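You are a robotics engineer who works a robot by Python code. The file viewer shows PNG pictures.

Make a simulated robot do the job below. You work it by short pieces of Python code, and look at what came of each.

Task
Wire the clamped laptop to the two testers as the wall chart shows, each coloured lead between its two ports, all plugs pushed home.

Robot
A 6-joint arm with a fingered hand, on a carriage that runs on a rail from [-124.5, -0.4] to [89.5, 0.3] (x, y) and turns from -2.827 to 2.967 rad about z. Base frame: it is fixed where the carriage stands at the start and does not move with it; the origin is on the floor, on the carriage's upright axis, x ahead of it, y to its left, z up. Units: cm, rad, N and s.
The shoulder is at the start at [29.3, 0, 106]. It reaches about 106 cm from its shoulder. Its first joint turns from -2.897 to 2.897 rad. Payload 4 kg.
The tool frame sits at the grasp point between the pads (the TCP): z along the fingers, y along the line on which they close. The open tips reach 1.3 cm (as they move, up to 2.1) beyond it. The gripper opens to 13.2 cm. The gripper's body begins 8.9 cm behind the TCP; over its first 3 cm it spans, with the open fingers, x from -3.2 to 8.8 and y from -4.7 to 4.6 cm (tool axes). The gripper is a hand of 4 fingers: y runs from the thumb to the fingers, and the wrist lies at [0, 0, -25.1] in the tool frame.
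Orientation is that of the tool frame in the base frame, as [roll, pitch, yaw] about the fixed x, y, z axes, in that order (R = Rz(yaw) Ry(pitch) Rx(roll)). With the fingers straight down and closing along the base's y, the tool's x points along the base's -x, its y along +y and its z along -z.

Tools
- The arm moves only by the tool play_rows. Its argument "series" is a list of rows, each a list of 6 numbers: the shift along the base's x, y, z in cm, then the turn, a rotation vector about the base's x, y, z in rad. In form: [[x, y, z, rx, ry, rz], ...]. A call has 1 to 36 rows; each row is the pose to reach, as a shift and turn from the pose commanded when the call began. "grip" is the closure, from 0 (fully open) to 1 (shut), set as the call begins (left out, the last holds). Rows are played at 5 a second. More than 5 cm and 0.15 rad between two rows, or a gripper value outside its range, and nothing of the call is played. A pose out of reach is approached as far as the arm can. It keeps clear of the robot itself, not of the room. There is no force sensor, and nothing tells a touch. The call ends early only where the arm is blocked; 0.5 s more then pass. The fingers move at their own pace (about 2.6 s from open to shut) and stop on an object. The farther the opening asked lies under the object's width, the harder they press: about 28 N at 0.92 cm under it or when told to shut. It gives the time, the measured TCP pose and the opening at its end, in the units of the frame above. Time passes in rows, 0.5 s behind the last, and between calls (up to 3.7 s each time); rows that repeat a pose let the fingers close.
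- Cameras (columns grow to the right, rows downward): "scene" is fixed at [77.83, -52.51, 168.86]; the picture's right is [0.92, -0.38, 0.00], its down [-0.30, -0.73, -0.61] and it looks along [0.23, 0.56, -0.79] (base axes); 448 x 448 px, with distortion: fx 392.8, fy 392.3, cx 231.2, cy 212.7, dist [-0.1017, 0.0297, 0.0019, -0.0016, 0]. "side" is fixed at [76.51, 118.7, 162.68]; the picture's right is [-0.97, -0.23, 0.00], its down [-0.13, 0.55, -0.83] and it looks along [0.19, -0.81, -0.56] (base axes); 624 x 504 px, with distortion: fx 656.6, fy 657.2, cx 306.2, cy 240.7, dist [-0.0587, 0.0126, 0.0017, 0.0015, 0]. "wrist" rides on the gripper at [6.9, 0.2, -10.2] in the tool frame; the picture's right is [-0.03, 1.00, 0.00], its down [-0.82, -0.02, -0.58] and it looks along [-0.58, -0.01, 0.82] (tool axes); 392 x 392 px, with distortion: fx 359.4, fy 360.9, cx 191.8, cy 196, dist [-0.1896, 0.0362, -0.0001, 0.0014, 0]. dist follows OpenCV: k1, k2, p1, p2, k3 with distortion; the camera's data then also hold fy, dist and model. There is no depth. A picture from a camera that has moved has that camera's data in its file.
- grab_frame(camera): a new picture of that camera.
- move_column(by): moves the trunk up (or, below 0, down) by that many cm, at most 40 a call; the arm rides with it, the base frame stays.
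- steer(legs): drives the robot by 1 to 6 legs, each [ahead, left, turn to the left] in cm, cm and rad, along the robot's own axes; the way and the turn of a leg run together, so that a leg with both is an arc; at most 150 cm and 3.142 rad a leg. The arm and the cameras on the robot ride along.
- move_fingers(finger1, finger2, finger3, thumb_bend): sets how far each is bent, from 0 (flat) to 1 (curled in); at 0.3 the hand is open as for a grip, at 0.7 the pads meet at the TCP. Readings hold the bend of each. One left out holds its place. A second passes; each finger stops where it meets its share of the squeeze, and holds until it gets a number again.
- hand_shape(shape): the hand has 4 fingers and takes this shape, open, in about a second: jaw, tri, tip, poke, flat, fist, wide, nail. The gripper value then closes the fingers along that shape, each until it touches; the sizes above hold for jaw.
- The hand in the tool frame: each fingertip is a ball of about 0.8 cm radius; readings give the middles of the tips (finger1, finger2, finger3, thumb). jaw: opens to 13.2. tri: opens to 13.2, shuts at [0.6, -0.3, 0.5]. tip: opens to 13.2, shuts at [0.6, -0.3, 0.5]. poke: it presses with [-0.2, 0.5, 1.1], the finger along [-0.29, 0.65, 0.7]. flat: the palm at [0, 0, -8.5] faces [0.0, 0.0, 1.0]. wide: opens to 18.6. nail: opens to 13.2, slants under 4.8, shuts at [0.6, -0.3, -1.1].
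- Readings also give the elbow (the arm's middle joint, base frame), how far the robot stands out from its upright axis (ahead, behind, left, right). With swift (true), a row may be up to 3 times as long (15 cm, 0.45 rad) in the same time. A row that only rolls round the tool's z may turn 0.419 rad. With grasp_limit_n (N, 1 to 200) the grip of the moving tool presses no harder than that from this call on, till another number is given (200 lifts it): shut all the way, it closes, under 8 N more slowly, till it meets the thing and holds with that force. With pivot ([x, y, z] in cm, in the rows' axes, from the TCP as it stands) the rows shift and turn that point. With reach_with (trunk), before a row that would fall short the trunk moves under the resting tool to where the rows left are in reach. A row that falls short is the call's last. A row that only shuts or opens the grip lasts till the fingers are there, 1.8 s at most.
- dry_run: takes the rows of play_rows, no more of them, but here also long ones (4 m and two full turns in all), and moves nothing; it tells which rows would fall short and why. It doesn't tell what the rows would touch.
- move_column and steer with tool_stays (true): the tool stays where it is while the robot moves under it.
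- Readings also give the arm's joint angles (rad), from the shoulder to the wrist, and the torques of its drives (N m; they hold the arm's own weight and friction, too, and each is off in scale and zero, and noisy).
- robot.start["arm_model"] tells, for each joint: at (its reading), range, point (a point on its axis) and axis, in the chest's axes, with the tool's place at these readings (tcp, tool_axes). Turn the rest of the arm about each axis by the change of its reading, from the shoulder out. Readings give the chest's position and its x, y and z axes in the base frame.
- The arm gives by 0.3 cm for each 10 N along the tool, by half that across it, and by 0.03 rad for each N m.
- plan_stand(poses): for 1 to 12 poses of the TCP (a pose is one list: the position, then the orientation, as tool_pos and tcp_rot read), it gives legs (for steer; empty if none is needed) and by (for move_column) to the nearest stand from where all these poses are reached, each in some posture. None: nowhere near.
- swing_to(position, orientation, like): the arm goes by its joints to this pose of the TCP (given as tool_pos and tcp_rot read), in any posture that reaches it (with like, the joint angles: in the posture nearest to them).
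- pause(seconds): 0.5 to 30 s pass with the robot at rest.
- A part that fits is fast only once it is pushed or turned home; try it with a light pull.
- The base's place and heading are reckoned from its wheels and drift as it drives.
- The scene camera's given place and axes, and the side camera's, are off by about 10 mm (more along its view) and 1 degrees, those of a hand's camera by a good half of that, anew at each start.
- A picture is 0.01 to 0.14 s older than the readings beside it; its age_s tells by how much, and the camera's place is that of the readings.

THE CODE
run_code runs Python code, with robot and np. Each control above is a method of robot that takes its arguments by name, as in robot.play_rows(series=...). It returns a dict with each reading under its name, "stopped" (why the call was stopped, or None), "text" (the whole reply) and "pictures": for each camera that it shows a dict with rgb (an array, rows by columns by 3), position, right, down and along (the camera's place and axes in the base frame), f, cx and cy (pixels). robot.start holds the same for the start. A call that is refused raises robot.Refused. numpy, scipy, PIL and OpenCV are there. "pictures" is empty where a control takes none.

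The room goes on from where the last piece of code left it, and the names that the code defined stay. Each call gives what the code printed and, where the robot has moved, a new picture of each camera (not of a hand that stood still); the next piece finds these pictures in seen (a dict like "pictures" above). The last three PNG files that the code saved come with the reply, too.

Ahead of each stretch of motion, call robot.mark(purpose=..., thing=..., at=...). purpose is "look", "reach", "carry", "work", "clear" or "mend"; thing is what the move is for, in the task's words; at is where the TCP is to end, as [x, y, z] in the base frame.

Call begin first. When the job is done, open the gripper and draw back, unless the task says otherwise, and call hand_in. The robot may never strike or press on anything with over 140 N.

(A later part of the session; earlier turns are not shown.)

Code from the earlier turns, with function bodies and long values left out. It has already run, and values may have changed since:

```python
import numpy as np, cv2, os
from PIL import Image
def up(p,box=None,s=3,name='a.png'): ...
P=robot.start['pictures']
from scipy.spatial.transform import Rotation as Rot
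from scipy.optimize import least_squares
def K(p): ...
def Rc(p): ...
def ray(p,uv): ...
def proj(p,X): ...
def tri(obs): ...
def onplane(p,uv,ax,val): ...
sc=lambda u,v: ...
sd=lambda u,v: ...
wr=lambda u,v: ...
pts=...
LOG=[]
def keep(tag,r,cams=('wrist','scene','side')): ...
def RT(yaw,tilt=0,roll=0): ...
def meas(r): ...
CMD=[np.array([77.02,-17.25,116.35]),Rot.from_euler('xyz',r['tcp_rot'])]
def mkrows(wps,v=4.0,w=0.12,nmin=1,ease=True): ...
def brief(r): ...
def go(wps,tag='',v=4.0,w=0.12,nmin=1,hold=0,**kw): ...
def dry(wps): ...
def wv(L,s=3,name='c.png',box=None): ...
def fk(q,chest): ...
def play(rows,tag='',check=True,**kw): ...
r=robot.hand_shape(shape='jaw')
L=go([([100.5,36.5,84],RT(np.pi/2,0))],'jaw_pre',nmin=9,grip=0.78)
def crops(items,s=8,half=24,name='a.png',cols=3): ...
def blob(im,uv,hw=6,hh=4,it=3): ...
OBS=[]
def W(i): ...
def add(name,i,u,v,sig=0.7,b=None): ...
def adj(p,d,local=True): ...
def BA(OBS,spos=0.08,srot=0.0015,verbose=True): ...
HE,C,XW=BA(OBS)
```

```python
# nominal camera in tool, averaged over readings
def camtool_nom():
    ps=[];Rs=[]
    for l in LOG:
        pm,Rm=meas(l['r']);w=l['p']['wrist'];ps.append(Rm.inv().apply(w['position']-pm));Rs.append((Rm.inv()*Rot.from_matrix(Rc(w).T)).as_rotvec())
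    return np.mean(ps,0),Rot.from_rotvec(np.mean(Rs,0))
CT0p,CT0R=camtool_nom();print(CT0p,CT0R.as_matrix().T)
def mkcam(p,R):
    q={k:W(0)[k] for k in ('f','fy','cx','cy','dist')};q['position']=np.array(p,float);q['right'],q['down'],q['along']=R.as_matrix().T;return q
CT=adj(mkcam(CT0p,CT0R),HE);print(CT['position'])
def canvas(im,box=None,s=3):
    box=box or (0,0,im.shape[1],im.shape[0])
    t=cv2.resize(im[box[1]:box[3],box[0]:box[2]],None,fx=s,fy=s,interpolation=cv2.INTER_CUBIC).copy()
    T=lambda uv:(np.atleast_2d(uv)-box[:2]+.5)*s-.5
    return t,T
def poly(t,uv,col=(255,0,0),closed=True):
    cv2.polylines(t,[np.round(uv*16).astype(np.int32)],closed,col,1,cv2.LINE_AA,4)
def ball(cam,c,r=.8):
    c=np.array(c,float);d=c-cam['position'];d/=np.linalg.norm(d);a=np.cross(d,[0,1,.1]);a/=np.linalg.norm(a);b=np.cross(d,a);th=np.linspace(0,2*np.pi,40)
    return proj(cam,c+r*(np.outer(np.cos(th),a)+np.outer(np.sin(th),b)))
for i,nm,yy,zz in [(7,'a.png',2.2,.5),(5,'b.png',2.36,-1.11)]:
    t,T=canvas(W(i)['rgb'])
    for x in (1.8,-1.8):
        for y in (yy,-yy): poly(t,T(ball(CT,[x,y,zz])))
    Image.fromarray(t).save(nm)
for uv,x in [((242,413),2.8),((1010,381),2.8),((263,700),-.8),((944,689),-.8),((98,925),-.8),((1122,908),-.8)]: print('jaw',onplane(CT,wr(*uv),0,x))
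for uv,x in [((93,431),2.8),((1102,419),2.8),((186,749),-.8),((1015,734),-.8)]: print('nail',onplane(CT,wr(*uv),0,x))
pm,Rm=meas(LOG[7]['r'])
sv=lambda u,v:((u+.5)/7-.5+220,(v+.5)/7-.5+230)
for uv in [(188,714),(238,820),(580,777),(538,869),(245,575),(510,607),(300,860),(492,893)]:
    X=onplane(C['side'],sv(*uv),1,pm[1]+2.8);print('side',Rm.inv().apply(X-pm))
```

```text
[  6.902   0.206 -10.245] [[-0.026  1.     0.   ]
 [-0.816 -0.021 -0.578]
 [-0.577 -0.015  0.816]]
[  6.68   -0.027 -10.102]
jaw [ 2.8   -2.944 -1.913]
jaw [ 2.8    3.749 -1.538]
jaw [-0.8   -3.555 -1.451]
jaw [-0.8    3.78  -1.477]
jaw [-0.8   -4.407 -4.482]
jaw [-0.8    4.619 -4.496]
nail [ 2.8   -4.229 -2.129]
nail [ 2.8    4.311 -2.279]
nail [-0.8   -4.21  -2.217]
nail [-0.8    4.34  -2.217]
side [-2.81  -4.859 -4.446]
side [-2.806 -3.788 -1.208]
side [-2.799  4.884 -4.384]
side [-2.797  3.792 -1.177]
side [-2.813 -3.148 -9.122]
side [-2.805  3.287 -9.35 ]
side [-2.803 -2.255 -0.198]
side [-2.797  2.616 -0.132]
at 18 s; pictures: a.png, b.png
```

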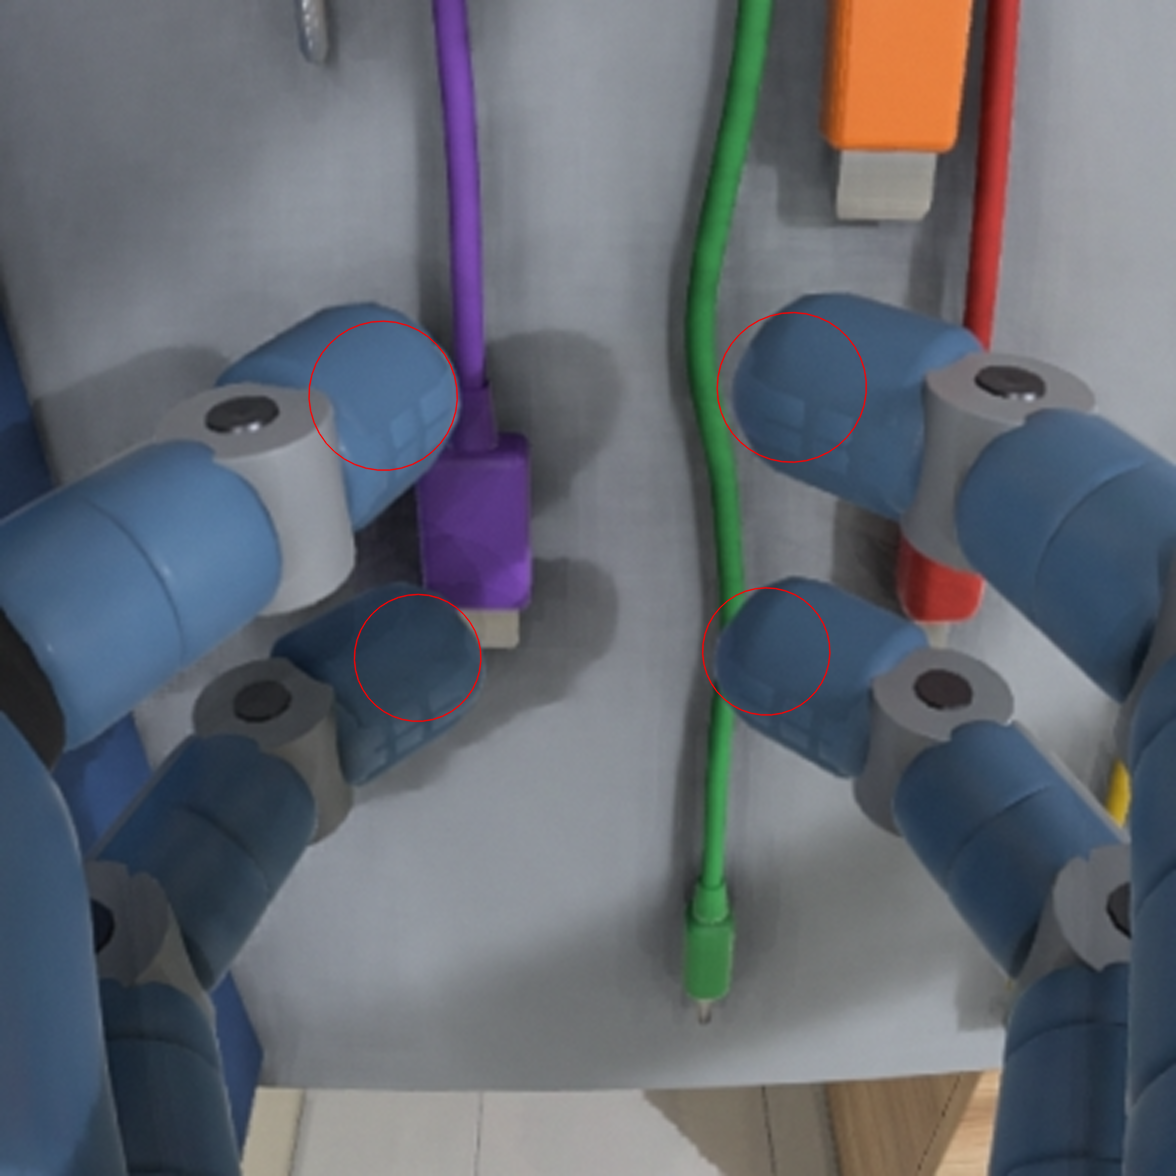

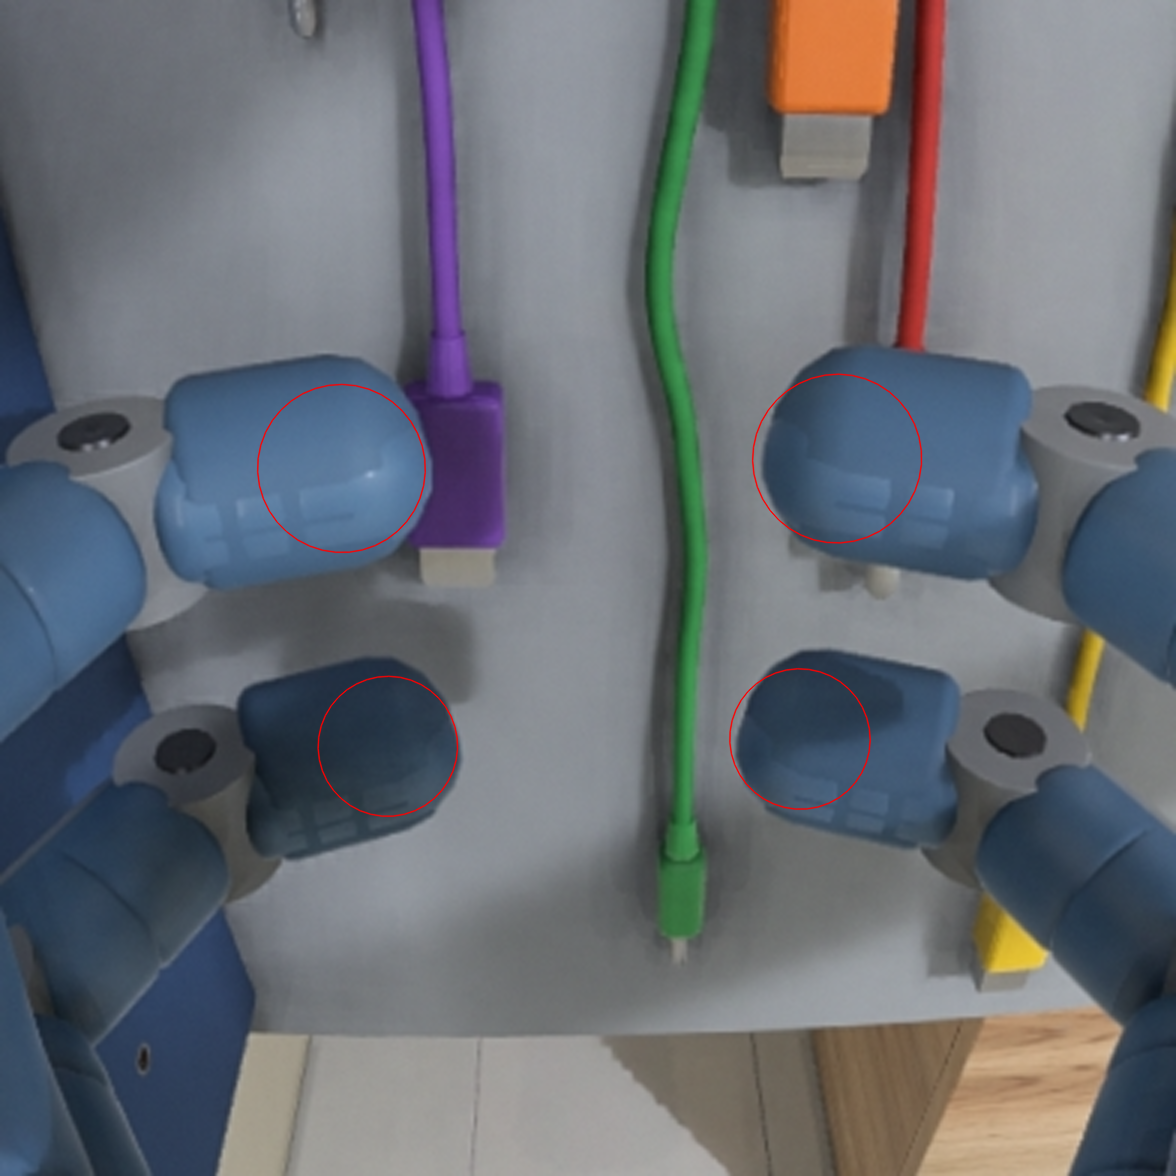

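```python
from scipy.spatial import ConvexHull
from scipy.ndimage import map_coordinates
CTp=CT['position']+np.array([0,-0.09,0]);CTR=Rot.from_matrix(Rc(CT).T);CT=mkcam(CTp,CTR)
def toolpose(l,usecmd=True):
    pm,Rm=meas(l['r']);w=l['p']['wrist'];Rw=Rot.from_matrix(Rc(w).T)*CT0R.inv()
    Rs=[Rm,Rw,fk(l['r']['joint angles'],np.zeros(3))[1]]
    R=Rot.concatenate(Rs).mean();ps=[pm,w['position']-R.apply(CT0p)]
    if usecmd and 'cmd' in l and np.linalg.norm(l['cmd'][0]-pm)<.3: ps.append(l['cmd'][0])
    return np.mean(ps,0),R
def wcam(l,pose=None):
    p,R=pose or toolpose(l);return mkcam(p+R.apply(CTp),R*CTR)
# plug frame: origin at the middle of the body's front face, x toward the tip, z up
_d=np.array([[np.cos(a)*np.cos(b),np.sin(a)*np.cos(b),np.sin(b)] for a in np.linspace(0,np.pi/2,4) for b in np.linspace(0,np.pi/2,4)])
_S=np.array([[i,j,k] for i in(-1,1) for j in(-1,1) for k in(-1,1)])
def bodypts(D):
    h=np.array([D['L'],D['W'],D['H']])/2-D['r']
    return (_S[:,None,:]*(h+D['r']*_d)[None]).reshape(-1,3)+[-D['L']/2,0,0]
def tippts(D):
    if D.get('round'):
        a=np.linspace(0,2*np.pi,16,endpoint=False);r=D['w']/2
        return np.array([[x,k*r*np.cos(t),k*r*np.sin(t)] for x,k in((0,1),(D['l']-D['c'],1),(D['l'],.6)) for t in a])
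    return np.array([[x,j*(D['w']/2-c),k*(D['h']/2-c)] for x,c in((0,0),(D['l']-D['c'],0),(D['l'],D.get('t',0.04))) for j in(-1,1) for k in(-1,1)])
def hull(cam,X):
    uv=proj(cam,X);i=ConvexHull(uv).vertices;return uv[i],i
def inside(poly_,pts_,m=0):
    c=poly_.astype(np.float32);return np.array([cv2.pointPolygonTest(c,(float(a),float(b)),True)>m for a,b in pts_])
def samples(cam,D,p,R,step=1.5,occ=()):
    out=[]
    B=R.apply(bodypts(D))+p;Tp=R.apply(tippts(D))+p
    hb,ib=hull(cam,B);ht,it=hull(cam,Tp)
    a=np.linspace(0,2*np.pi,10);rel=R.apply(np.array([[x,.36*np.cos(t),.36*np.sin(t)] for x in(-D['L'],-D['L']-1.5) for t in a]))+p
    hr,_=hull(cam,rel)
    front=R.inv().apply(cam['position']-p)[0]>0
    for part,(h,idx) in enumerate(((hb,ib),(ht,it))):
        for k in range(len(h)):
            A,Bq=h[k],h[(k+1)%len(h)];ln=np.linalg.norm(Bq-A)
            if ln<1e-3: continue
            n=np.array([Bq[1]-A[1],A[0]-Bq[0]])/ln
            m=int(ln/step+np.random.RandomState(k).rand())
            for t in (np.arange(m)+.5)/max(m,1): out.append((part,idx[k],idx[(k+1)%len(h)],t,*(A+t*(Bq-A)),*n))
    S=np.array(out);uv=S[:,4:6]
    ok=~inside(hr,uv,-1.5)&~((S[:,0]==1)&inside(hb,uv,-2))
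    if front: ok&=~((S[:,0]==0)&inside(ht,uv,-1.5))
    for o in occ: ok&=~inside(o,uv,-1.5)
    return S[ok]
def search(im,S,rng):
    f=cv2.GaussianBlur(im.astype(np.float32),(0,0),.6);ts=np.arange(-rng-1,rng+1.01,.25)
    xy=S[:,None,4:6]+ts[None,:,None]*S[:,None,6:8];tg=np.stack([-S[:,7],S[:,6]],1)
    V=np.mean([np.stack([map_coordinates(f[...,c],[xy[...,1]+o*tg[:,1:2],xy[...,0]+o*tg[:,0:1]],order=1,mode='nearest') for c in range(3)],-1) for o in(-.7,0,.7)],0)
    G=np.linalg.norm(V[:,4:]-V[:,:-4],axis=2);tt=ts[2:-2];Gw=G*np.exp(-.5*(tt/(rng*.9))**2)
    j=Gw.argmax(1);off=[];st=[]
    for g,k in zip(G,j):
        while 0<k<len(g)-1 and max(g[k-1],g[k+1])>g[k]: k+=1 if g[k+1]>g[k-1] else -1
        lo,hi=max(0,k-4),min(len(g),k+5);w=np.clip(g[lo:hi]-.6*g[k],0,None);off.append((w*tt[lo:hi]).sum()/(w.sum()+1e-9));st.append(g[k] if 0<k<len(g)-1 else 0)
    return np.array(off),np.array(st)
def fitplug(views,D,p0,R0,sig=(.5,.5,.1,.03,.03,.2),free=(),rngs=(5,3,2,1.5),init=None,shift=False):
    # views: list of (image, cam, occluders). prior in plug axes: x,y,z,roll,pitch,yaw
    nv=len(views);x=np.zeros(6+len(free)+(2*nv if shift else 0));sig=np.array(sig,float)
    if init is not None: x[:6]=init
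    def st(x):
        E=dict(D)
        for k,v in zip(free,x[6:]): E[k]=D[k]+v
        return E,p0+R0.apply(x[:3]),R0*Rot.from_rotvec(x[3:6])
    def vc(x,i):
        cam=views[i][1]
        return adj(cam,np.r_[x[6+len(free)+2*i:8+len(free)+2*i],0,0,0,0]) if shift else cam
    for rng in rngs:
        E,p,R=st(x);data=[]
        for i,(im,cam,occ) in enumerate(views):
            S=samples(vc(x,i),E,p,R,occ=occ);S=S[(S[:,4]>2)&(S[:,5]>2)&(S[:,4]<im.shape[1]-3)&(S[:,5]<im.shape[0]-3)];off,g=search(im,S,rng);k=g>7
            data.append((S[k],S[k,4:6]+off[k,None]*S[k,6:8],np.clip(g[k]/25,.3,1)))
        def res(x):
            E,p,R=st(x);PP=[bodypts(E),tippts(E)];r=[]
            for i,(S,tg,w) in enumerate(data):
                X=np.array([PP[int(s[0])][int(s[1])]*(1-s[3])+PP[int(s[0])][int(s[2])]*s[3] for s in S])
                e=((proj(vc(x,i),R.apply(X)+p)-tg)*S[:,6:8]).sum(1);c=max(.4,rng/4)
                r.append(w*np.sign(e)*c*np.sqrt(np.log1p((e/c)**2))/.8)
            return np.concatenate(r+[x[:6]/sig,x[6:6+len(free)]/.25,x[6+len(free):]/.07])
        s=least_squares(res,x,diff_step=None,x_scale=.1,max_nfev=30);x=s.x
    E,p,R=st(x);sdv=np.sqrt(np.diag(np.linalg.inv(s.jac.T@s.jac)))
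    return dict(D=E,p=p,R=R,x=x,sd=sdv,data=data,cams=[vc(x,i) for i in range(nv)],rms=np.sqrt(np.mean(s.fun**2))*.8)
def drawplug(t,T,cam,D,p,R,col=(255,255,0)):
    poly(t,T(hull(cam,R.apply(bodypts(D))+p)[0]),col);poly(t,T(hull(cam,R.apply(tippts(D))+p)[0]),(0,255,255))
def showfit(views,F,name='a.png',half=55,s=5,cols=2):
    tiles=[]
    for (im,_,occ),cam,(S,tg,w) in zip(views,F['cams'],F['data']):
        c=proj(cam,F['p']+F['R'].apply([-.9,0,0]))[0];u=int(np.clip(c[0]-half,0,im.shape[1]-2*half));v=int(np.clip(c[1]-half,0,im.shape[0]-2*half))
        t,T=canvas(im,(u,v,u+2*half,v+2*half),s);drawplug(t,T,cam,F['D'],F['p'],F['R'])
        for q in T(tg): cv2.circle(t,(int(round(q[0])),int(round(q[1]))),1,(255,0,0),-1)
        for o in occ: poly(t,T(o),(0,255,0))
        tiles.append(t)
    cols=min(cols,len(tiles))
    while len(tiles)%cols: tiles.append(tiles[0]*0)
    Image.fromarray(np.vstack([np.hstack(tiles[i:i+cols]) for i in range(0,len(tiles),cols)])).save(name)
def rep(F): print({k:round(float(v),3) for k,v in F['D'].items()},'p',F['p'],'rpy',F['R'].as_euler('xyz'),'sd',F['sd'][:6],'rms %.2f'%F['rms'])
V=lambda i:(W(i)['rgb'],wcam(LOG[i]),())
USB=dict(L=2.8,W=1.7,H=.9,r=.15,l=1.0,w=1.2,h=.45,c=.2)
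vs=[V(3),V(4),V(6)]
F=fitplug(vs,USB,np.array([102.15,39.55,80.55]),Rot.from_euler('z',np.pi/2),sig=(.5,.5,.4,.005,.005,.2),free=('L','W','H','r','l','w','h'),shift=True,rngs=(5,3,2,1.5,1.5));rep(F);print(F['x'],F['sd']);showfit(vs,F,half=45,s=6);Fp=F
RED=dict(L=2.8,W=1.4,H=1.2,r=.3,l=1.0,w=.55,c=.15,round=1)
vs=[V(3),V(6)]
F=fitplug(vs,RED,np.array([95.05,39.9,80.75]),Rot.from_euler('z',np.pi/2),sig=(.5,.5,.3,.005,.005,.2),free=('L','W','H','r','l','w'),shift=True,rngs=(5,3,2,1.5,1.5));rep(F);showfit(vs,F,'b.png',half=45,s=6)
JACK=dict(L=2.6,W=1.1,H=1.0,r=.25,l=1.3,w=.35,c=.15,round=1)
vs=[V(3),V(4),V(6),V(7)]
F=fitplug(vs,JACK,np.array([98.1,49.9,80.6]),Rot.from_euler('z',np.pi/2),sig=(.5,.5,.3,.005,.005,.2),free=('L','W','H','r','l','w'),shift=True,rngs=(5,3,2,1.5,1.5));rep(F);showfit(vs,F,'c.png',half=35,s=7)
```

```text
{'L': 2.566, 'W': 1.47, 'H': 1.029, 'r': 0.166, 'l': 0.917, 'w': 1.311, 'h': 0.319, 'c': 0.2} p [102.161  39.391  80.674] rpy [-0.001 -0.     1.533] sd [0.061 0.05  0.095 0.005 0.005 0.005] rms 0.23
[-0.159 -0.011  0.124 -0.001 -0.    -0.037 -0.234 -0.23   0.129  0.016 -0.083  0.111 -0.131  0.082  0.069 -0.006 -0.03   0.057 -0.065] [0.061 0.05  0.095 0.005 0.005 0.005 0.031 0.014 0.056 0.037 0.035 0.034 0.074 0.054 0.055 0.049 0.043 0.045 0.043]
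{'L': 2.668, 'W': 1.158, 'H': 1.209, 'r': 0.339, 'l': 0.997, 'w': 0.362, 'c': 0.15, 'round': 1.0} p [95.125 39.786 80.701] rpy [0.  0.  1.6] sd [0.061 0.052 0.098 0.005 0.005 0.006] rms 0.19
{'L': 2.585, 'W': 0.926, 'H': 1.344, 'r': 0.233, 'l': 1.298, 'w': 0.011, 'c': 0.15, 'round': 1.0} p [98.187 49.722 80.433] rpy [ 0.    -0.     1.586] sd [0.085 0.038 0.073 0.005 0.005 0.009] rms 0.24
at 18 s; pictures: a.png, b.png, c.png
```

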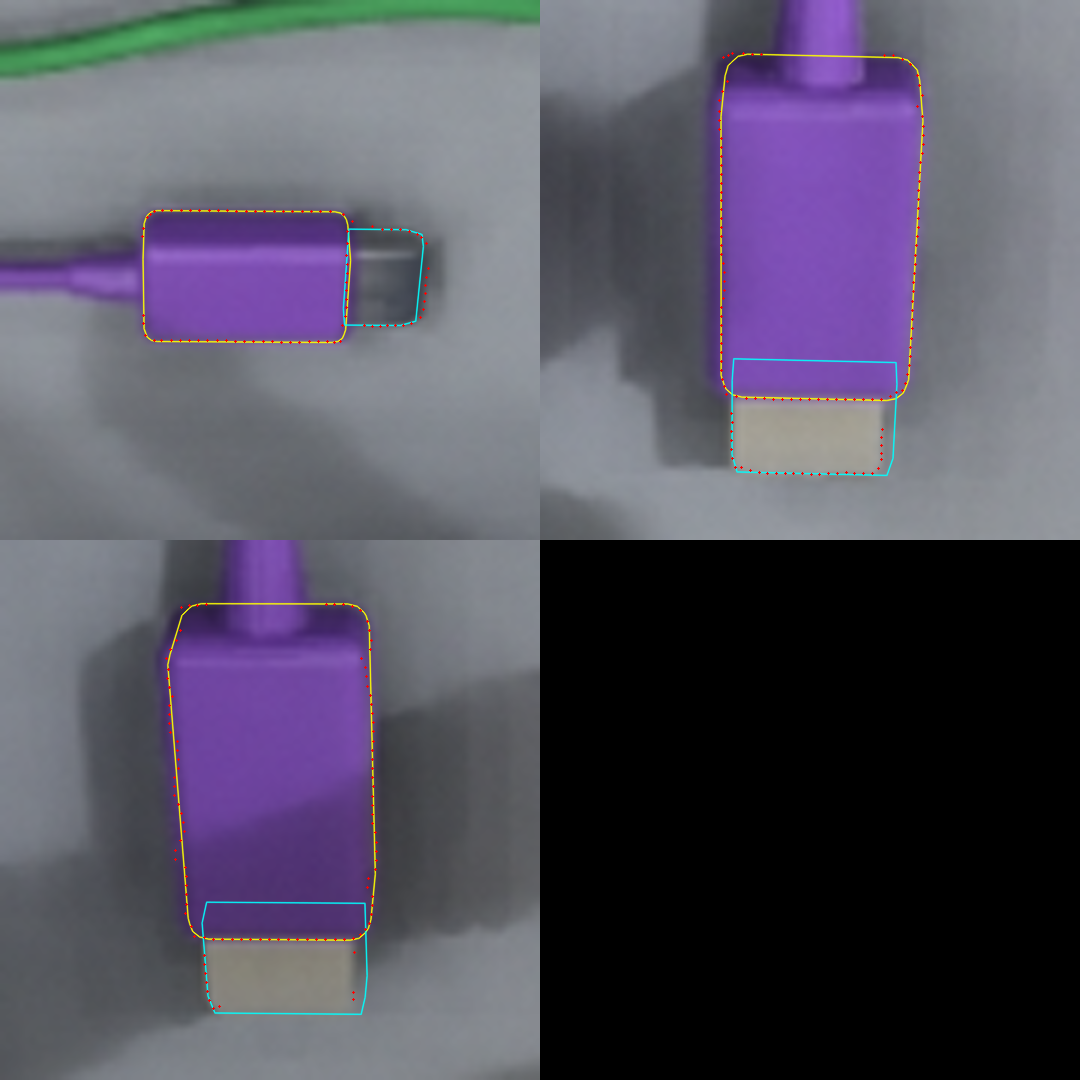

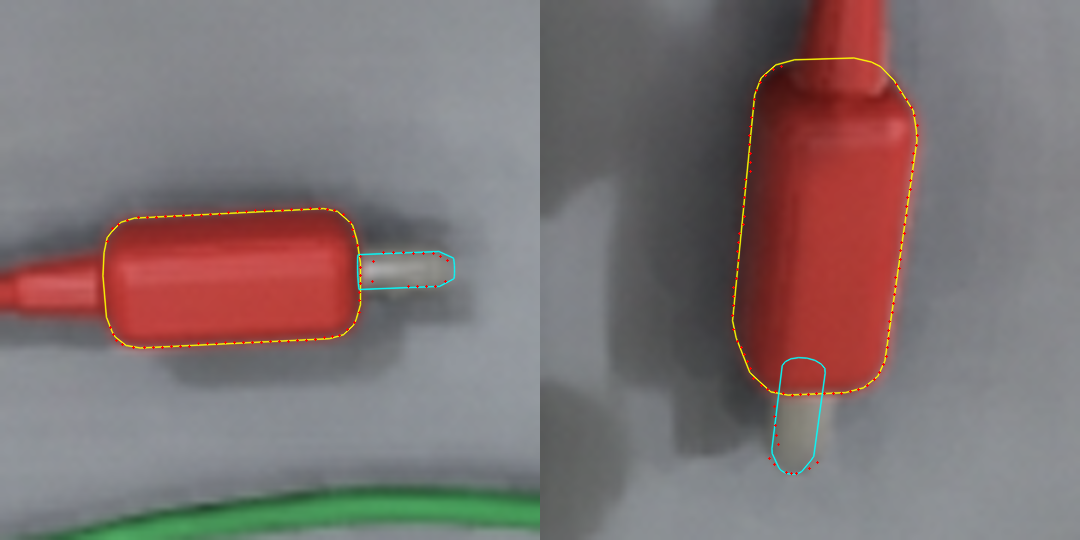

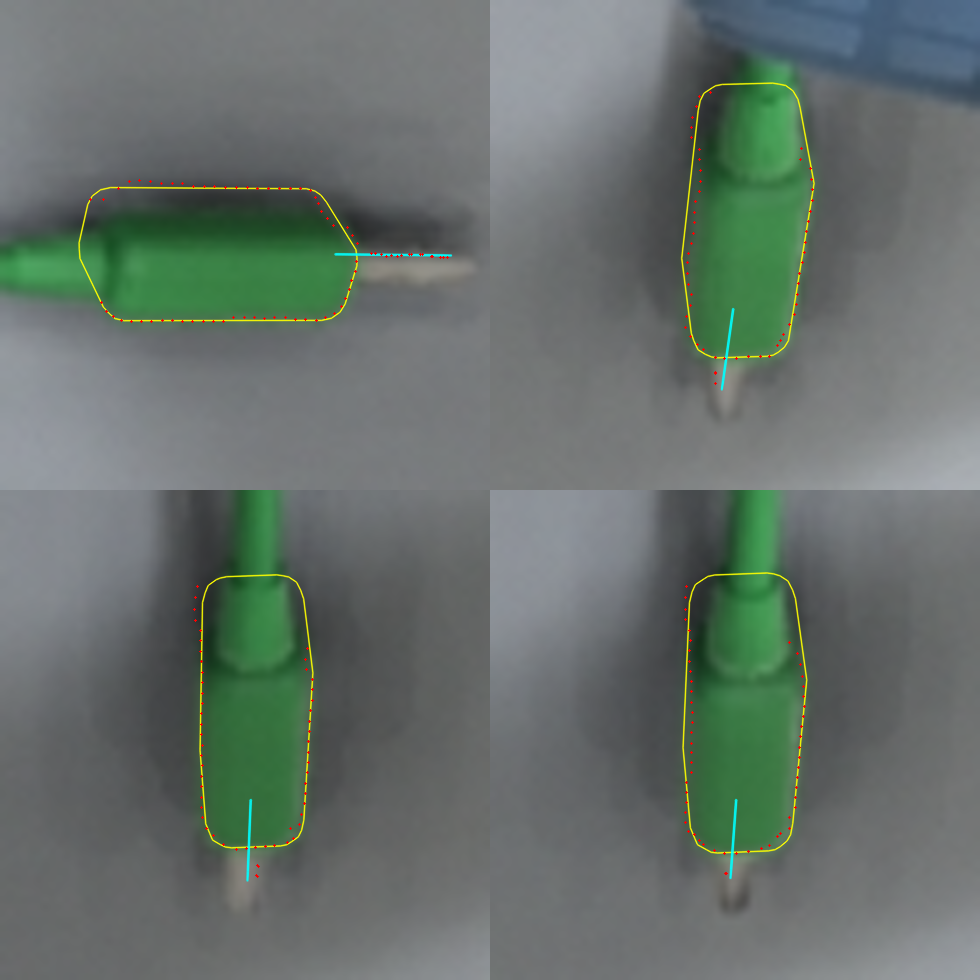

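```python
COL=dict(purple=(130,75,185),red=(190,55,52),green=(60,140,75),pink=(215,115,160),orange=(250,125,40),blue=(45,95,200),yellow=(220,185,30))
MODE={'c':'purple','tipw':0.5}
def feat(im,c):
    f=im.astype(np.float32);l=f.mean(2)
    if c=='white': return l
    if c=='black': return -np.log(l+10)*90
    d=np.array(COL[c],float);d-=d.mean();d/=np.linalg.norm(d)
    ch=(f-l[...,None])@d
    return (ch*(110/(l+15))**.8).astype(np.float32)
def search(im,S,rng):
    ts=np.arange(-rng-1,rng+1.01,.25)
    xy=S[:,None,4:6]+ts[None,:,None]*S[:,None,6:8];tg=np.stack([-S[:,7],S[:,6]],1)
    def prof(f): 
        f=cv2.GaussianBlur(f,(0,0),.6)
        return np.mean([map_coordinates(f,[xy[...,1]+o*tg[:,1:2],xy[...,0]+o*tg[:,0:1]],order=1,mode='nearest') for o in(-.7,0,.7)],0)
    Vb=prof(feat(im,MODE['c']));Gb=np.clip(Vb[:,:-4]-Vb[:,4:],0,None)
    Vt=np.stack([prof(im[...,c].astype(np.float32)) for c in range(3)],-1);Gt=np.linalg.norm(Vt[:,4:]-Vt[:,:-4],axis=2)*MODE['tipw']
    G=np.where(S[:,:1]==0,Gb,Gt);tt=ts[2:-2];Gw=G*np.exp(-.5*(tt/(rng*.9))**2)
    j=Gw.argmax(1);off=[];st=[]
    for g,k in zip(G,j):
        while 0<k<len(g)-1 and max(g[k-1],g[k+1])>g[k]: k+=1 if g[k+1]>g[k-1] else -1
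        lo,hi=max(0,k-4),min(len(g),k+5);w=np.clip(g[lo:hi]-.6*g[k],0,None);off.append((w*tt[lo:hi]).sum()/(w.sum()+1e-9));st.append(g[k] if 0<k<len(g)-1 else 0)
    return np.array(off),np.array(st)
USB=dict(L=2.6,W=1.6,H=.85,r=.15,l=1.0,w=1.2,h=.45,c=.2)
vs=[V(3),V(4),V(6)];MODE['c']='purple'
F=fitplug(vs,USB,np.array([102.17,39.4,80.65]),Rot.from_euler('z',1.54),sig=(.5,.5,.4,.005,.005,.2),free=('L','W','H','r','l'),shift=True,rngs=(3,2,1.5,1.5));rep(F);print(F['x'],F['sd']);showfit(vs,F,half=45,s=6);Fp=F
RED=dict(L=2.7,W=1.2,H=1.2,r=.3,l=1.0,w=.55,c=.15,round=1);MODE['c']='red'
vs=[V(3),V(6)]
F=fitplug(vs,RED,np.array([95.1,39.8,80.75]),Rot.from_euler('z',1.6),sig=(.5,.5,.3,.005,.005,.2),free=('L','W','H','r','l'),shift=True,rngs=(3,2,1.5,1.5));rep(F);showfit(vs,F,'b.png',half=45,s=6)
JACK=dict(L=2.4,W=.95,H=.95,r=.25,l=1.4,w=.35,c=.15,round=1);MODE['c']='green'
vs=[V(3),V(4),V(6),V(7)]
F=fitplug(vs,JACK,np.array([98.15,49.85,80.6]),Rot.from_euler('z',np.pi/2),sig=(.5,.5,.3,.005,.005,.2),free=('L','W','H','r'),shift=True,rngs=(3,2,1.5,1.5));rep(F);showfit(vs,F,'c.png',half=35,s=7)
```

```text
{'L': 2.644, 'W': 1.578, 'H': 0.904, 'r': 0.207, 'l': 0.846, 'w': 1.2, 'h': 0.45, 'c': 0.2} p [102.212  39.465  80.64 ] rpy [-0.    0.    1.53] sd [0.062 0.05  0.095 0.005 0.005 0.005] rms 0.13
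[ 0.066 -0.04  -0.01  -0.     0.    -0.01   0.044 -0.022  0.054  0.057 -0.154  0.059  0.068 -0.004 -0.021  0.055 -0.055] [0.062 0.05  0.095 0.005 0.005 0.005 0.041 0.018 0.07  0.046 0.047 0.055 0.055 0.049 0.044 0.045 0.044]
{'L': 2.636, 'W': 1.156, 'H': 1.175, 'r': 0.333, 'l': 0.962, 'w': 0.55, 'c': 0.15, 'round': 1.0} p [95.12  39.771 80.711] rpy [0.    0.    1.602] sd [0.06  0.053 0.098 0.005 0.005 0.008] rms 0.18
{'L': 2.564, 'W': 0.887, 'H': 0.947, 'r': 0.272, 'l': 1.4, 'w': 0.35, 'c': 0.15, 'round': 1.0} p [98.211 49.739 80.638] rpy [ 0.    -0.001  1.584] sd [0.088 0.039 0.075 0.005 0.005 0.011] rms 0.15
at 18 s; pictures: a.png, b.png, c.png
```

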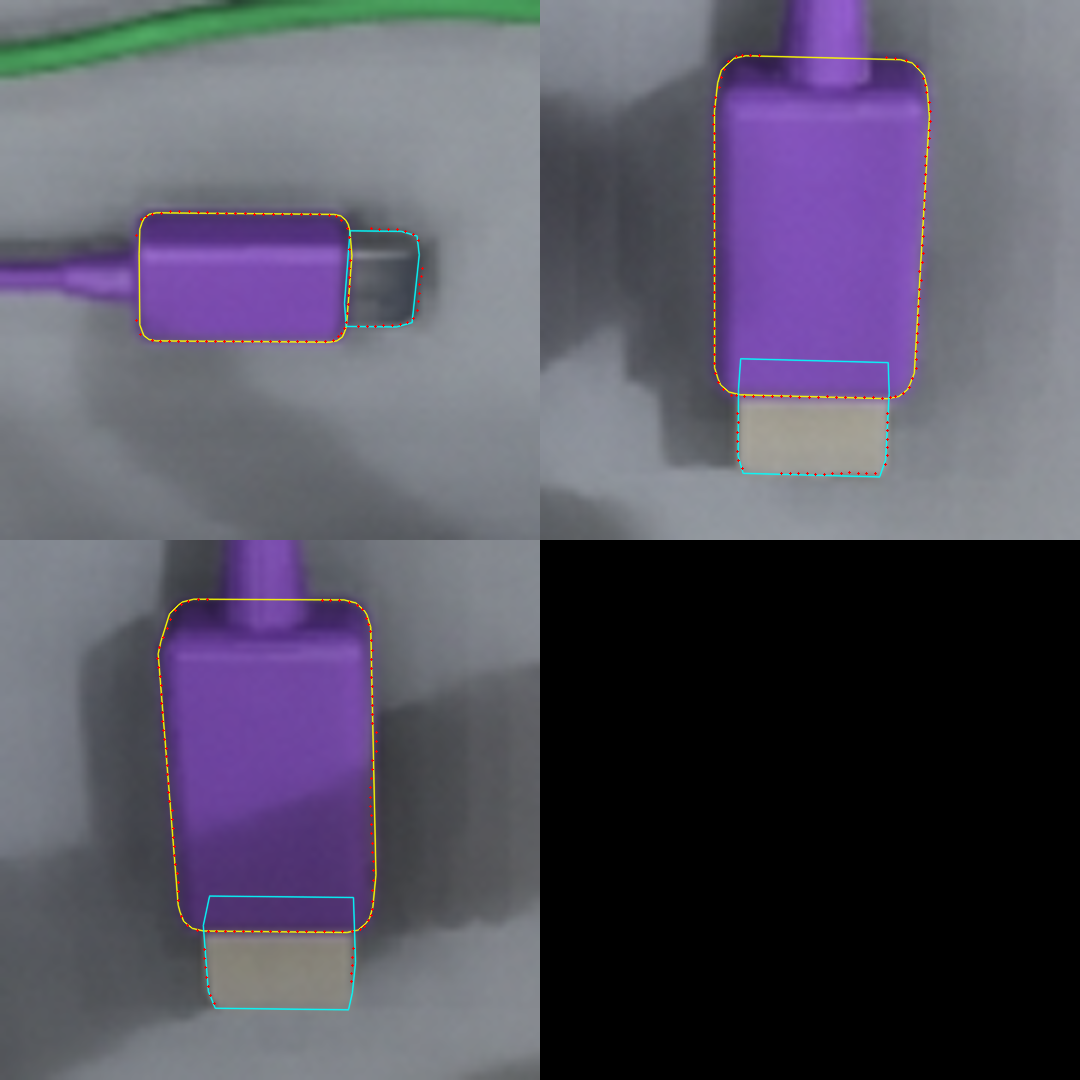

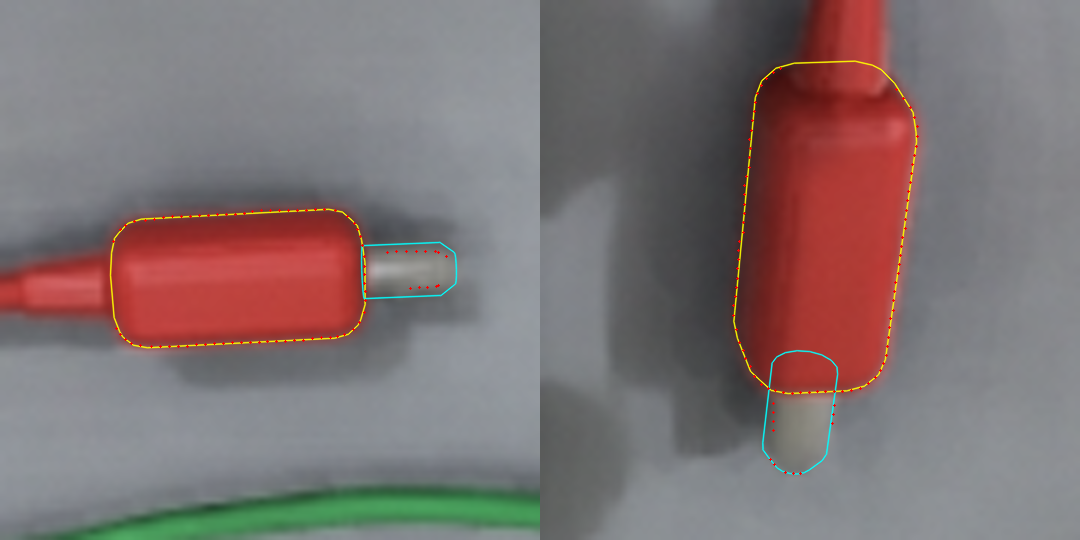

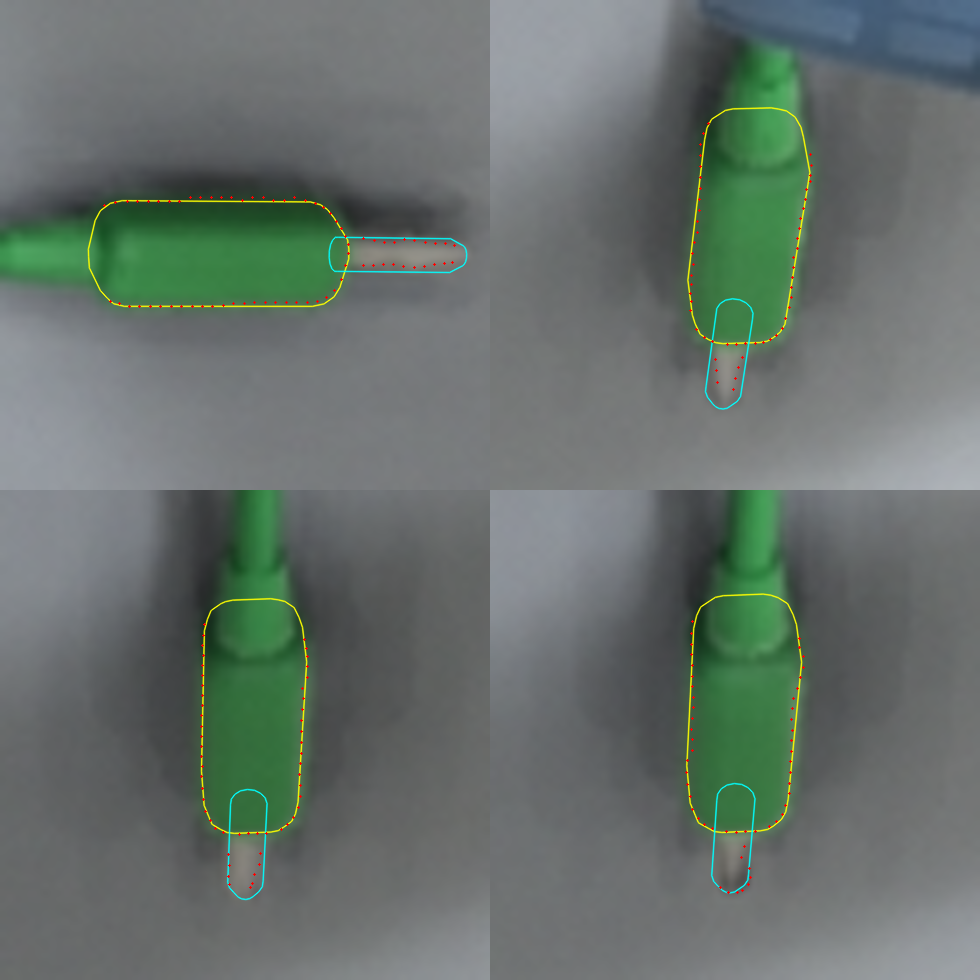

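```python
TZ=80.17
USB=dict(L=2.62,W=1.58,H=.88,r=.19,l=.88,w=1.2,h=.45,c=.2)
RED=dict(L=2.62,W=1.16,H=1.16,r=.33,l=.96,w=.55,c=.15,round=1)
JACK=dict(L=2.6,W=.9,H=.9,r=.25,l=1.4,w=.35,c=.15,round=1)
def grasp_pose(p,yaw,back=1.6,z=None):
    d=np.array([np.cos(yaw),np.sin(yaw),0]);q=np.array(p)-d*(back+1.8);q[2]=z if z else TZ+1.28;return q,RT(yaw)
g,R=grasp_pose(Fp['p'],1.53);print(g)
robot.mark(purpose='reach',thing='purple lead, left plug',at=g.tolist())
L=go([(g+[-.1,0,1.5],R),(g,R)],'down_purple',v=1.0)
wv(L)
```

```text
[102.074  36.068  81.45 ]
{'stopped': None, 'time': 19.7, 'tool_pos': [102.06, 36.13, 81.31], 'tcp_rot': [3.139, 0.002, -1.612], 'width': 2.88, 'bend': [0.61, 0.61, 0.61, 0.62], 'fingertips': [[1.85, 2.21, 0.49], [-1.83, 2.15, 0.45], [-1.78, -2.29, 0.52], [1.79, -2.15, 0.53]], 'joint angles': [-0.625, 0.815, 0.0, 1.604, 0.003, 0.723, -2.48], 'joint torques': [-0.7, -23.21, -0.33, -8.38, 0.01, -0.01, 0.07]}
cmd [102.074  36.068  81.45 ] meas-cmd [-0.014  0.062 -0.14 ] [0.002, 0.003, -0.0] log 8
at 20 s; pictures: scene, wrist, side, c.png
```

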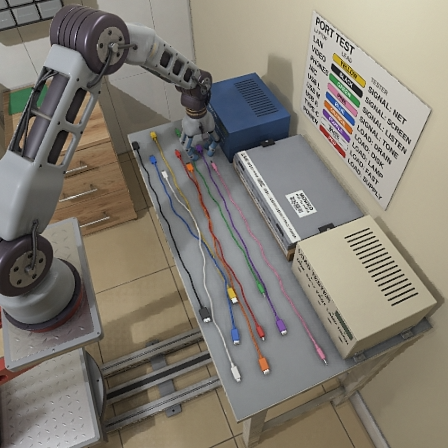

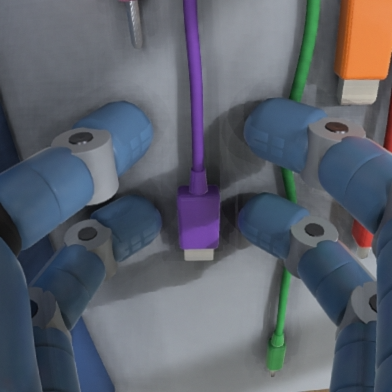

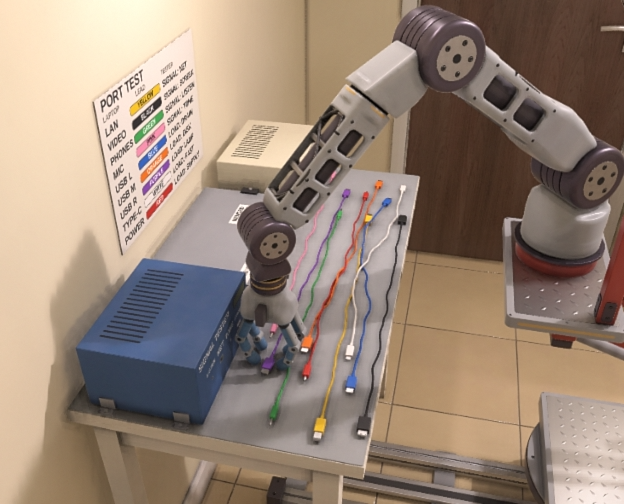

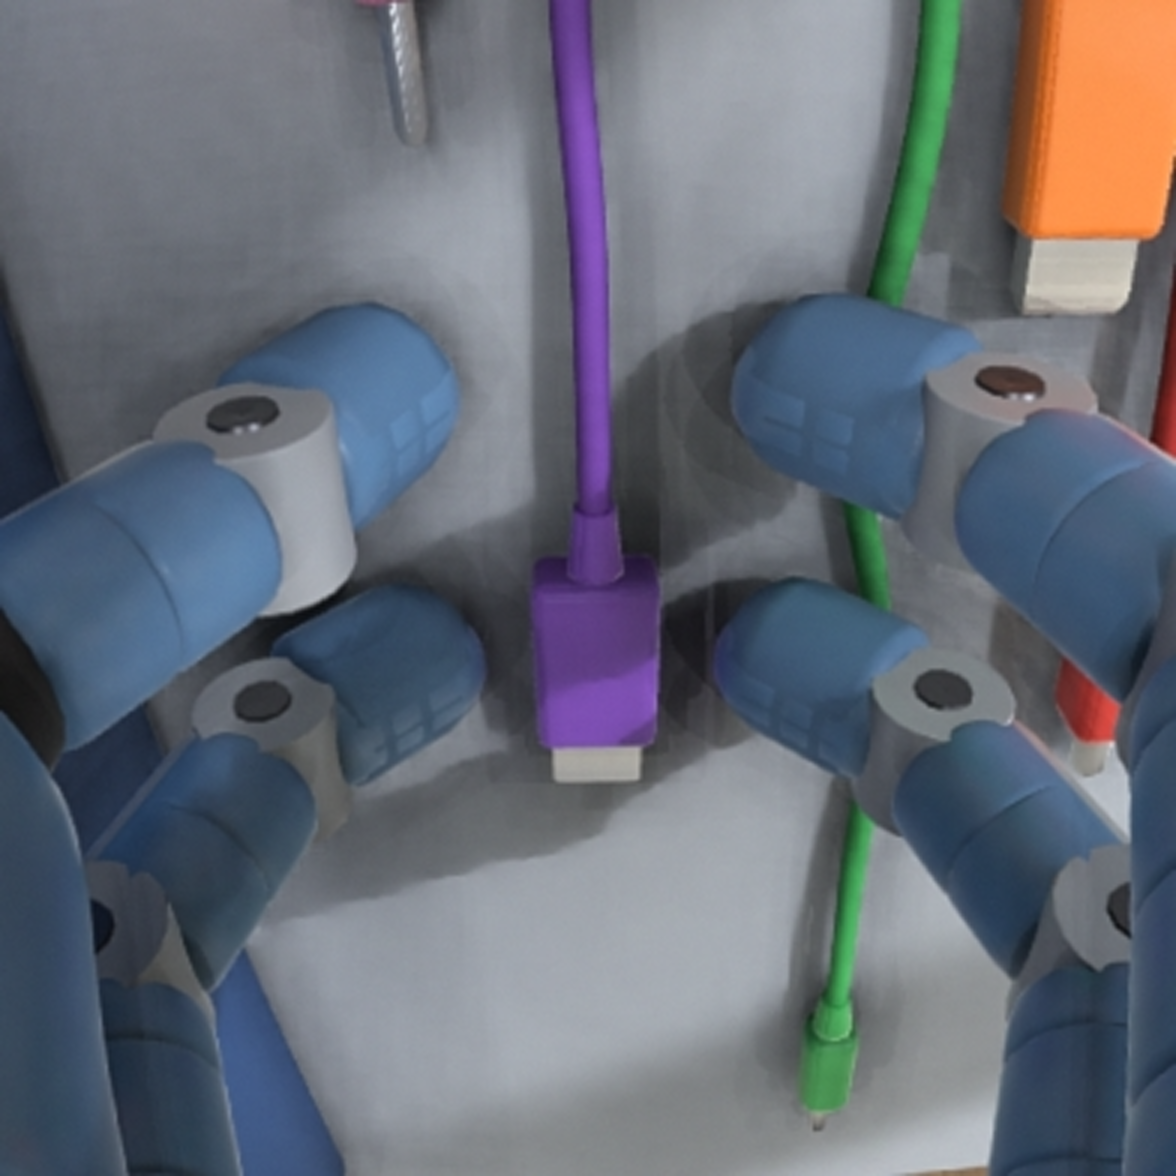

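```python
MODE['c']='purple'
vs=[V(3),V(4),V(6),V(8)]
F=fitplug(vs,USB,Fp['p'],Fp['R'],sig=(.5,.5,.4,.005,.005,.2),free=('L','W','H','r','l'),shift=True,rngs=(3,2,1.5,1.5));rep(F);print(F['x'],F['sd']);showfit(vs,F,half=45,s=6)
p,R=toolpose(L);print('tool',p,'plug in tool',R.inv().apply(F['p']-p))
print(np.abs(W(8)['rgb'].astype(int)-W(7)['rgb']).mean())
for i in (7,8):
    print([blob(W(i)['rgb'],wr(*uv),11,9) for uv in [(263,700),(944,689),(242,413)]])
```

```text
{'L': 2.638, 'W': 1.574, 'H': 0.912, 'r': 0.208, 'l': 0.805, 'w': 1.2, 'h': 0.45, 'c': 0.2} p [102.217  39.468  80.634] rpy [-0.001  0.001  1.529] sd [0.058 0.04  0.077 0.005 0.005 0.004] rms 0.13
[ 0.004 -0.005 -0.005 -0.001  0.001 -0.001  0.018 -0.006  0.032  0.018 -0.075  0.062  0.067 -0.006 -0.022  0.054 -0.052  0.001 -0.004] [0.058 0.04  0.077 0.005 0.005 0.004 0.04  0.016 0.06  0.038 0.028 0.052 0.049 0.04  0.037 0.038 0.037 0.04  0.04 ]
tool [102.043  36.135  81.416] plug in tool [-3.337 -0.04   0.787]
27.943877551020407
[(np.float64(86.60340908611468), np.float64(233.6458333579609)), (np.float64(313.69479795530896), np.float64(229.47976653115558)), (np.float64(79.80735008197286), np.float64(137.16116298096168))]
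[(np.float64(87.04474268828014), np.float64(233.75948409993615)), (np.float64(313.73579915091875), np.float64(229.53055426140105)), (np.float64(79.95952659796076), np.float64(137.26940275832408))]
at 20 s; pictures: a.png
```

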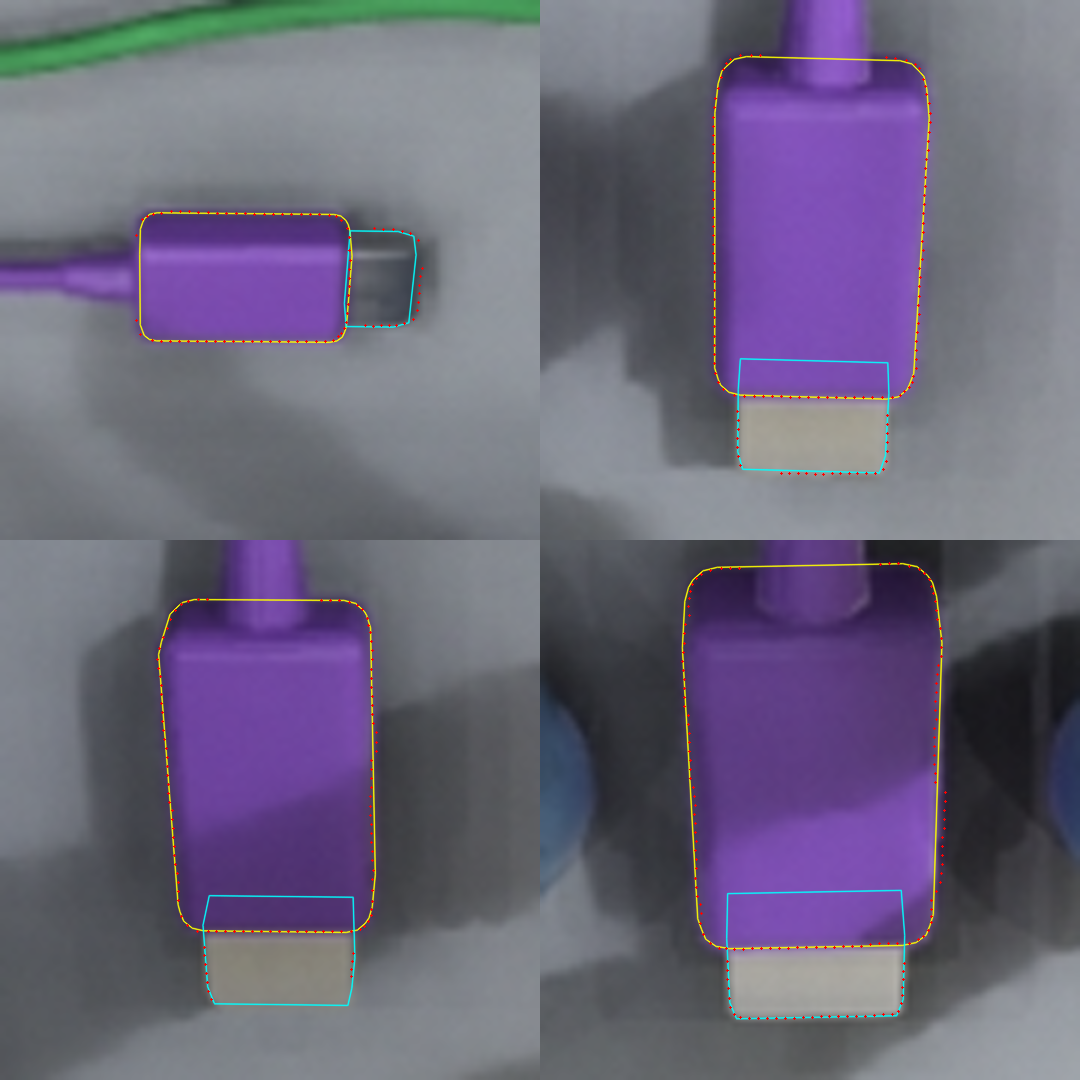

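```python
L=go([(CMD[0]+[0,0,-.15],CMD[1])],'touch_purple')
for i in (8,9):
    print([np.round(blob(W(i)['rgb'],wr(*uv),11,9),2) for uv in [(263,700),(944,689),(242,413)]])
    F=fitplug([(W(i)['rgb'],CT,())],USB,np.array([-3.337,-.04,.787]),RT(0).inv(),sig=(.5,.5,.4,.005,.005,.2),rngs=(3,2,1.5,1.5));rep(F)
```

```text
{'stopped': None, 'time': 20.3, 'tool_pos': [102.1, 36.13, 81.28], 'tcp_rot': [-3.14, 0.0, -1.613], 'width': 2.88, 'bend': [0.61, 0.61, 0.62, 0.62], 'fingertips': [[1.85, 2.21, 0.49], [-1.83, 2.15, 0.45], [-1.78, -2.29, 0.52], [1.79, -2.15, 0.53]], 'joint angles': [-0.625, 0.815, 0.0, 1.604, 0.0, 0.721, -2.477], 'joint torques': [-0.56, -22.05, -0.25, -8.21, 0.01, -0.04, 0.06]}
cmd [102.074  36.068  81.3  ] meas-cmd [ 0.026  0.062 -0.02 ] [-0.0, -0.002, -0.001] log 9
[array([ 87.04, 233.76]), array([313.74, 229.53]), array([ 79.96, 137.27])]
{'L': 2.62, 'W': 1.58, 'H': 0.88, 'r': 0.19, 'l': 0.88, 'w': 1.2, 'h': 0.45, 'c': 0.2} p [-3.436 -0.04   0.949] rpy [ 3.141 -0.001 -3.14 ] sd [0.065 0.009 0.068 0.005 0.005 0.006] rms 0.20
[array([ 87.29, 233.88]), array([313.76, 229.62]), array([ 80.03, 137.42])]
{'L': 2.62, 'W': 1.58, 'H': 0.88, 'r': 0.19, 'l': 0.88, 'w': 1.2, 'h': 0.45, 'c': 0.2} p [-3.44  -0.003  0.912] rpy [-3.142 -0.001 -3.139] sd [0.063 0.009 0.066 0.005 0.005 0.007] rms 0.18
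at 20 s; pictures: scene, wrist, side
```

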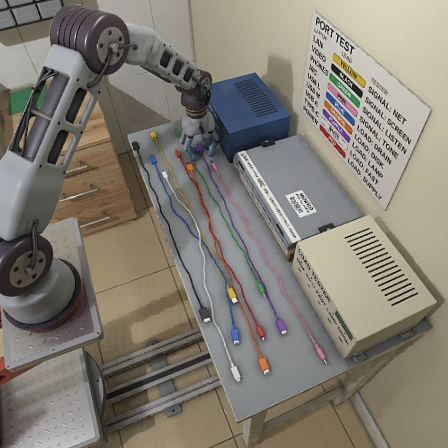

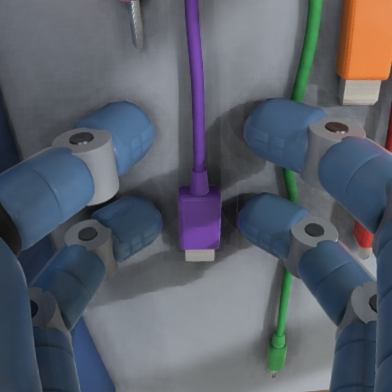

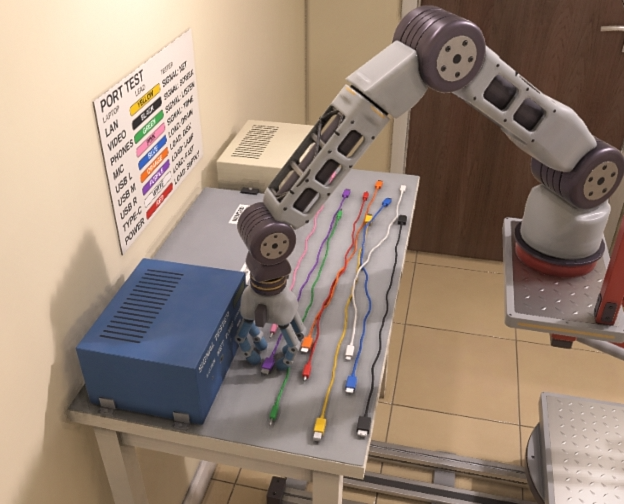

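```python
def fing(tag,**kw):
    r=robot.move_fingers(**kw);L=keep(tag,r);L['cmd']=(CMD[0].copy(),CMD[1]);brief(r);print('log',len(LOG)-1);return L
L=fing('pinch_purple',finger2=0.71,finger3=0.71)
wv(L,6,'c.png',(110,140,290,300))
```

```text
{'stopped': None, 'time': 21.2, 'tool_pos': [102.0, 36.02, 81.78], 'tcp_rot': [3.132, 0.006, -1.606], 'width': 3.01, 'bend': [0.62, 0.63, 0.65, 0.61], 'fingertips': [[1.85, 2.21, 0.49], [-1.82, 1.84, 0.77], [-1.82, -1.58, 0.64], [1.8, -2.28, 0.51]], 'joint angles': [-0.621, 0.812, 0.0, 1.604, 0.017, 0.731, -2.498], 'joint torques': [1.57, -19.03, -0.15, -10.1, -0.3, -1.2, 0.12]}
log 10
at 21 s; pictures: scene, wrist, side, c.png
```

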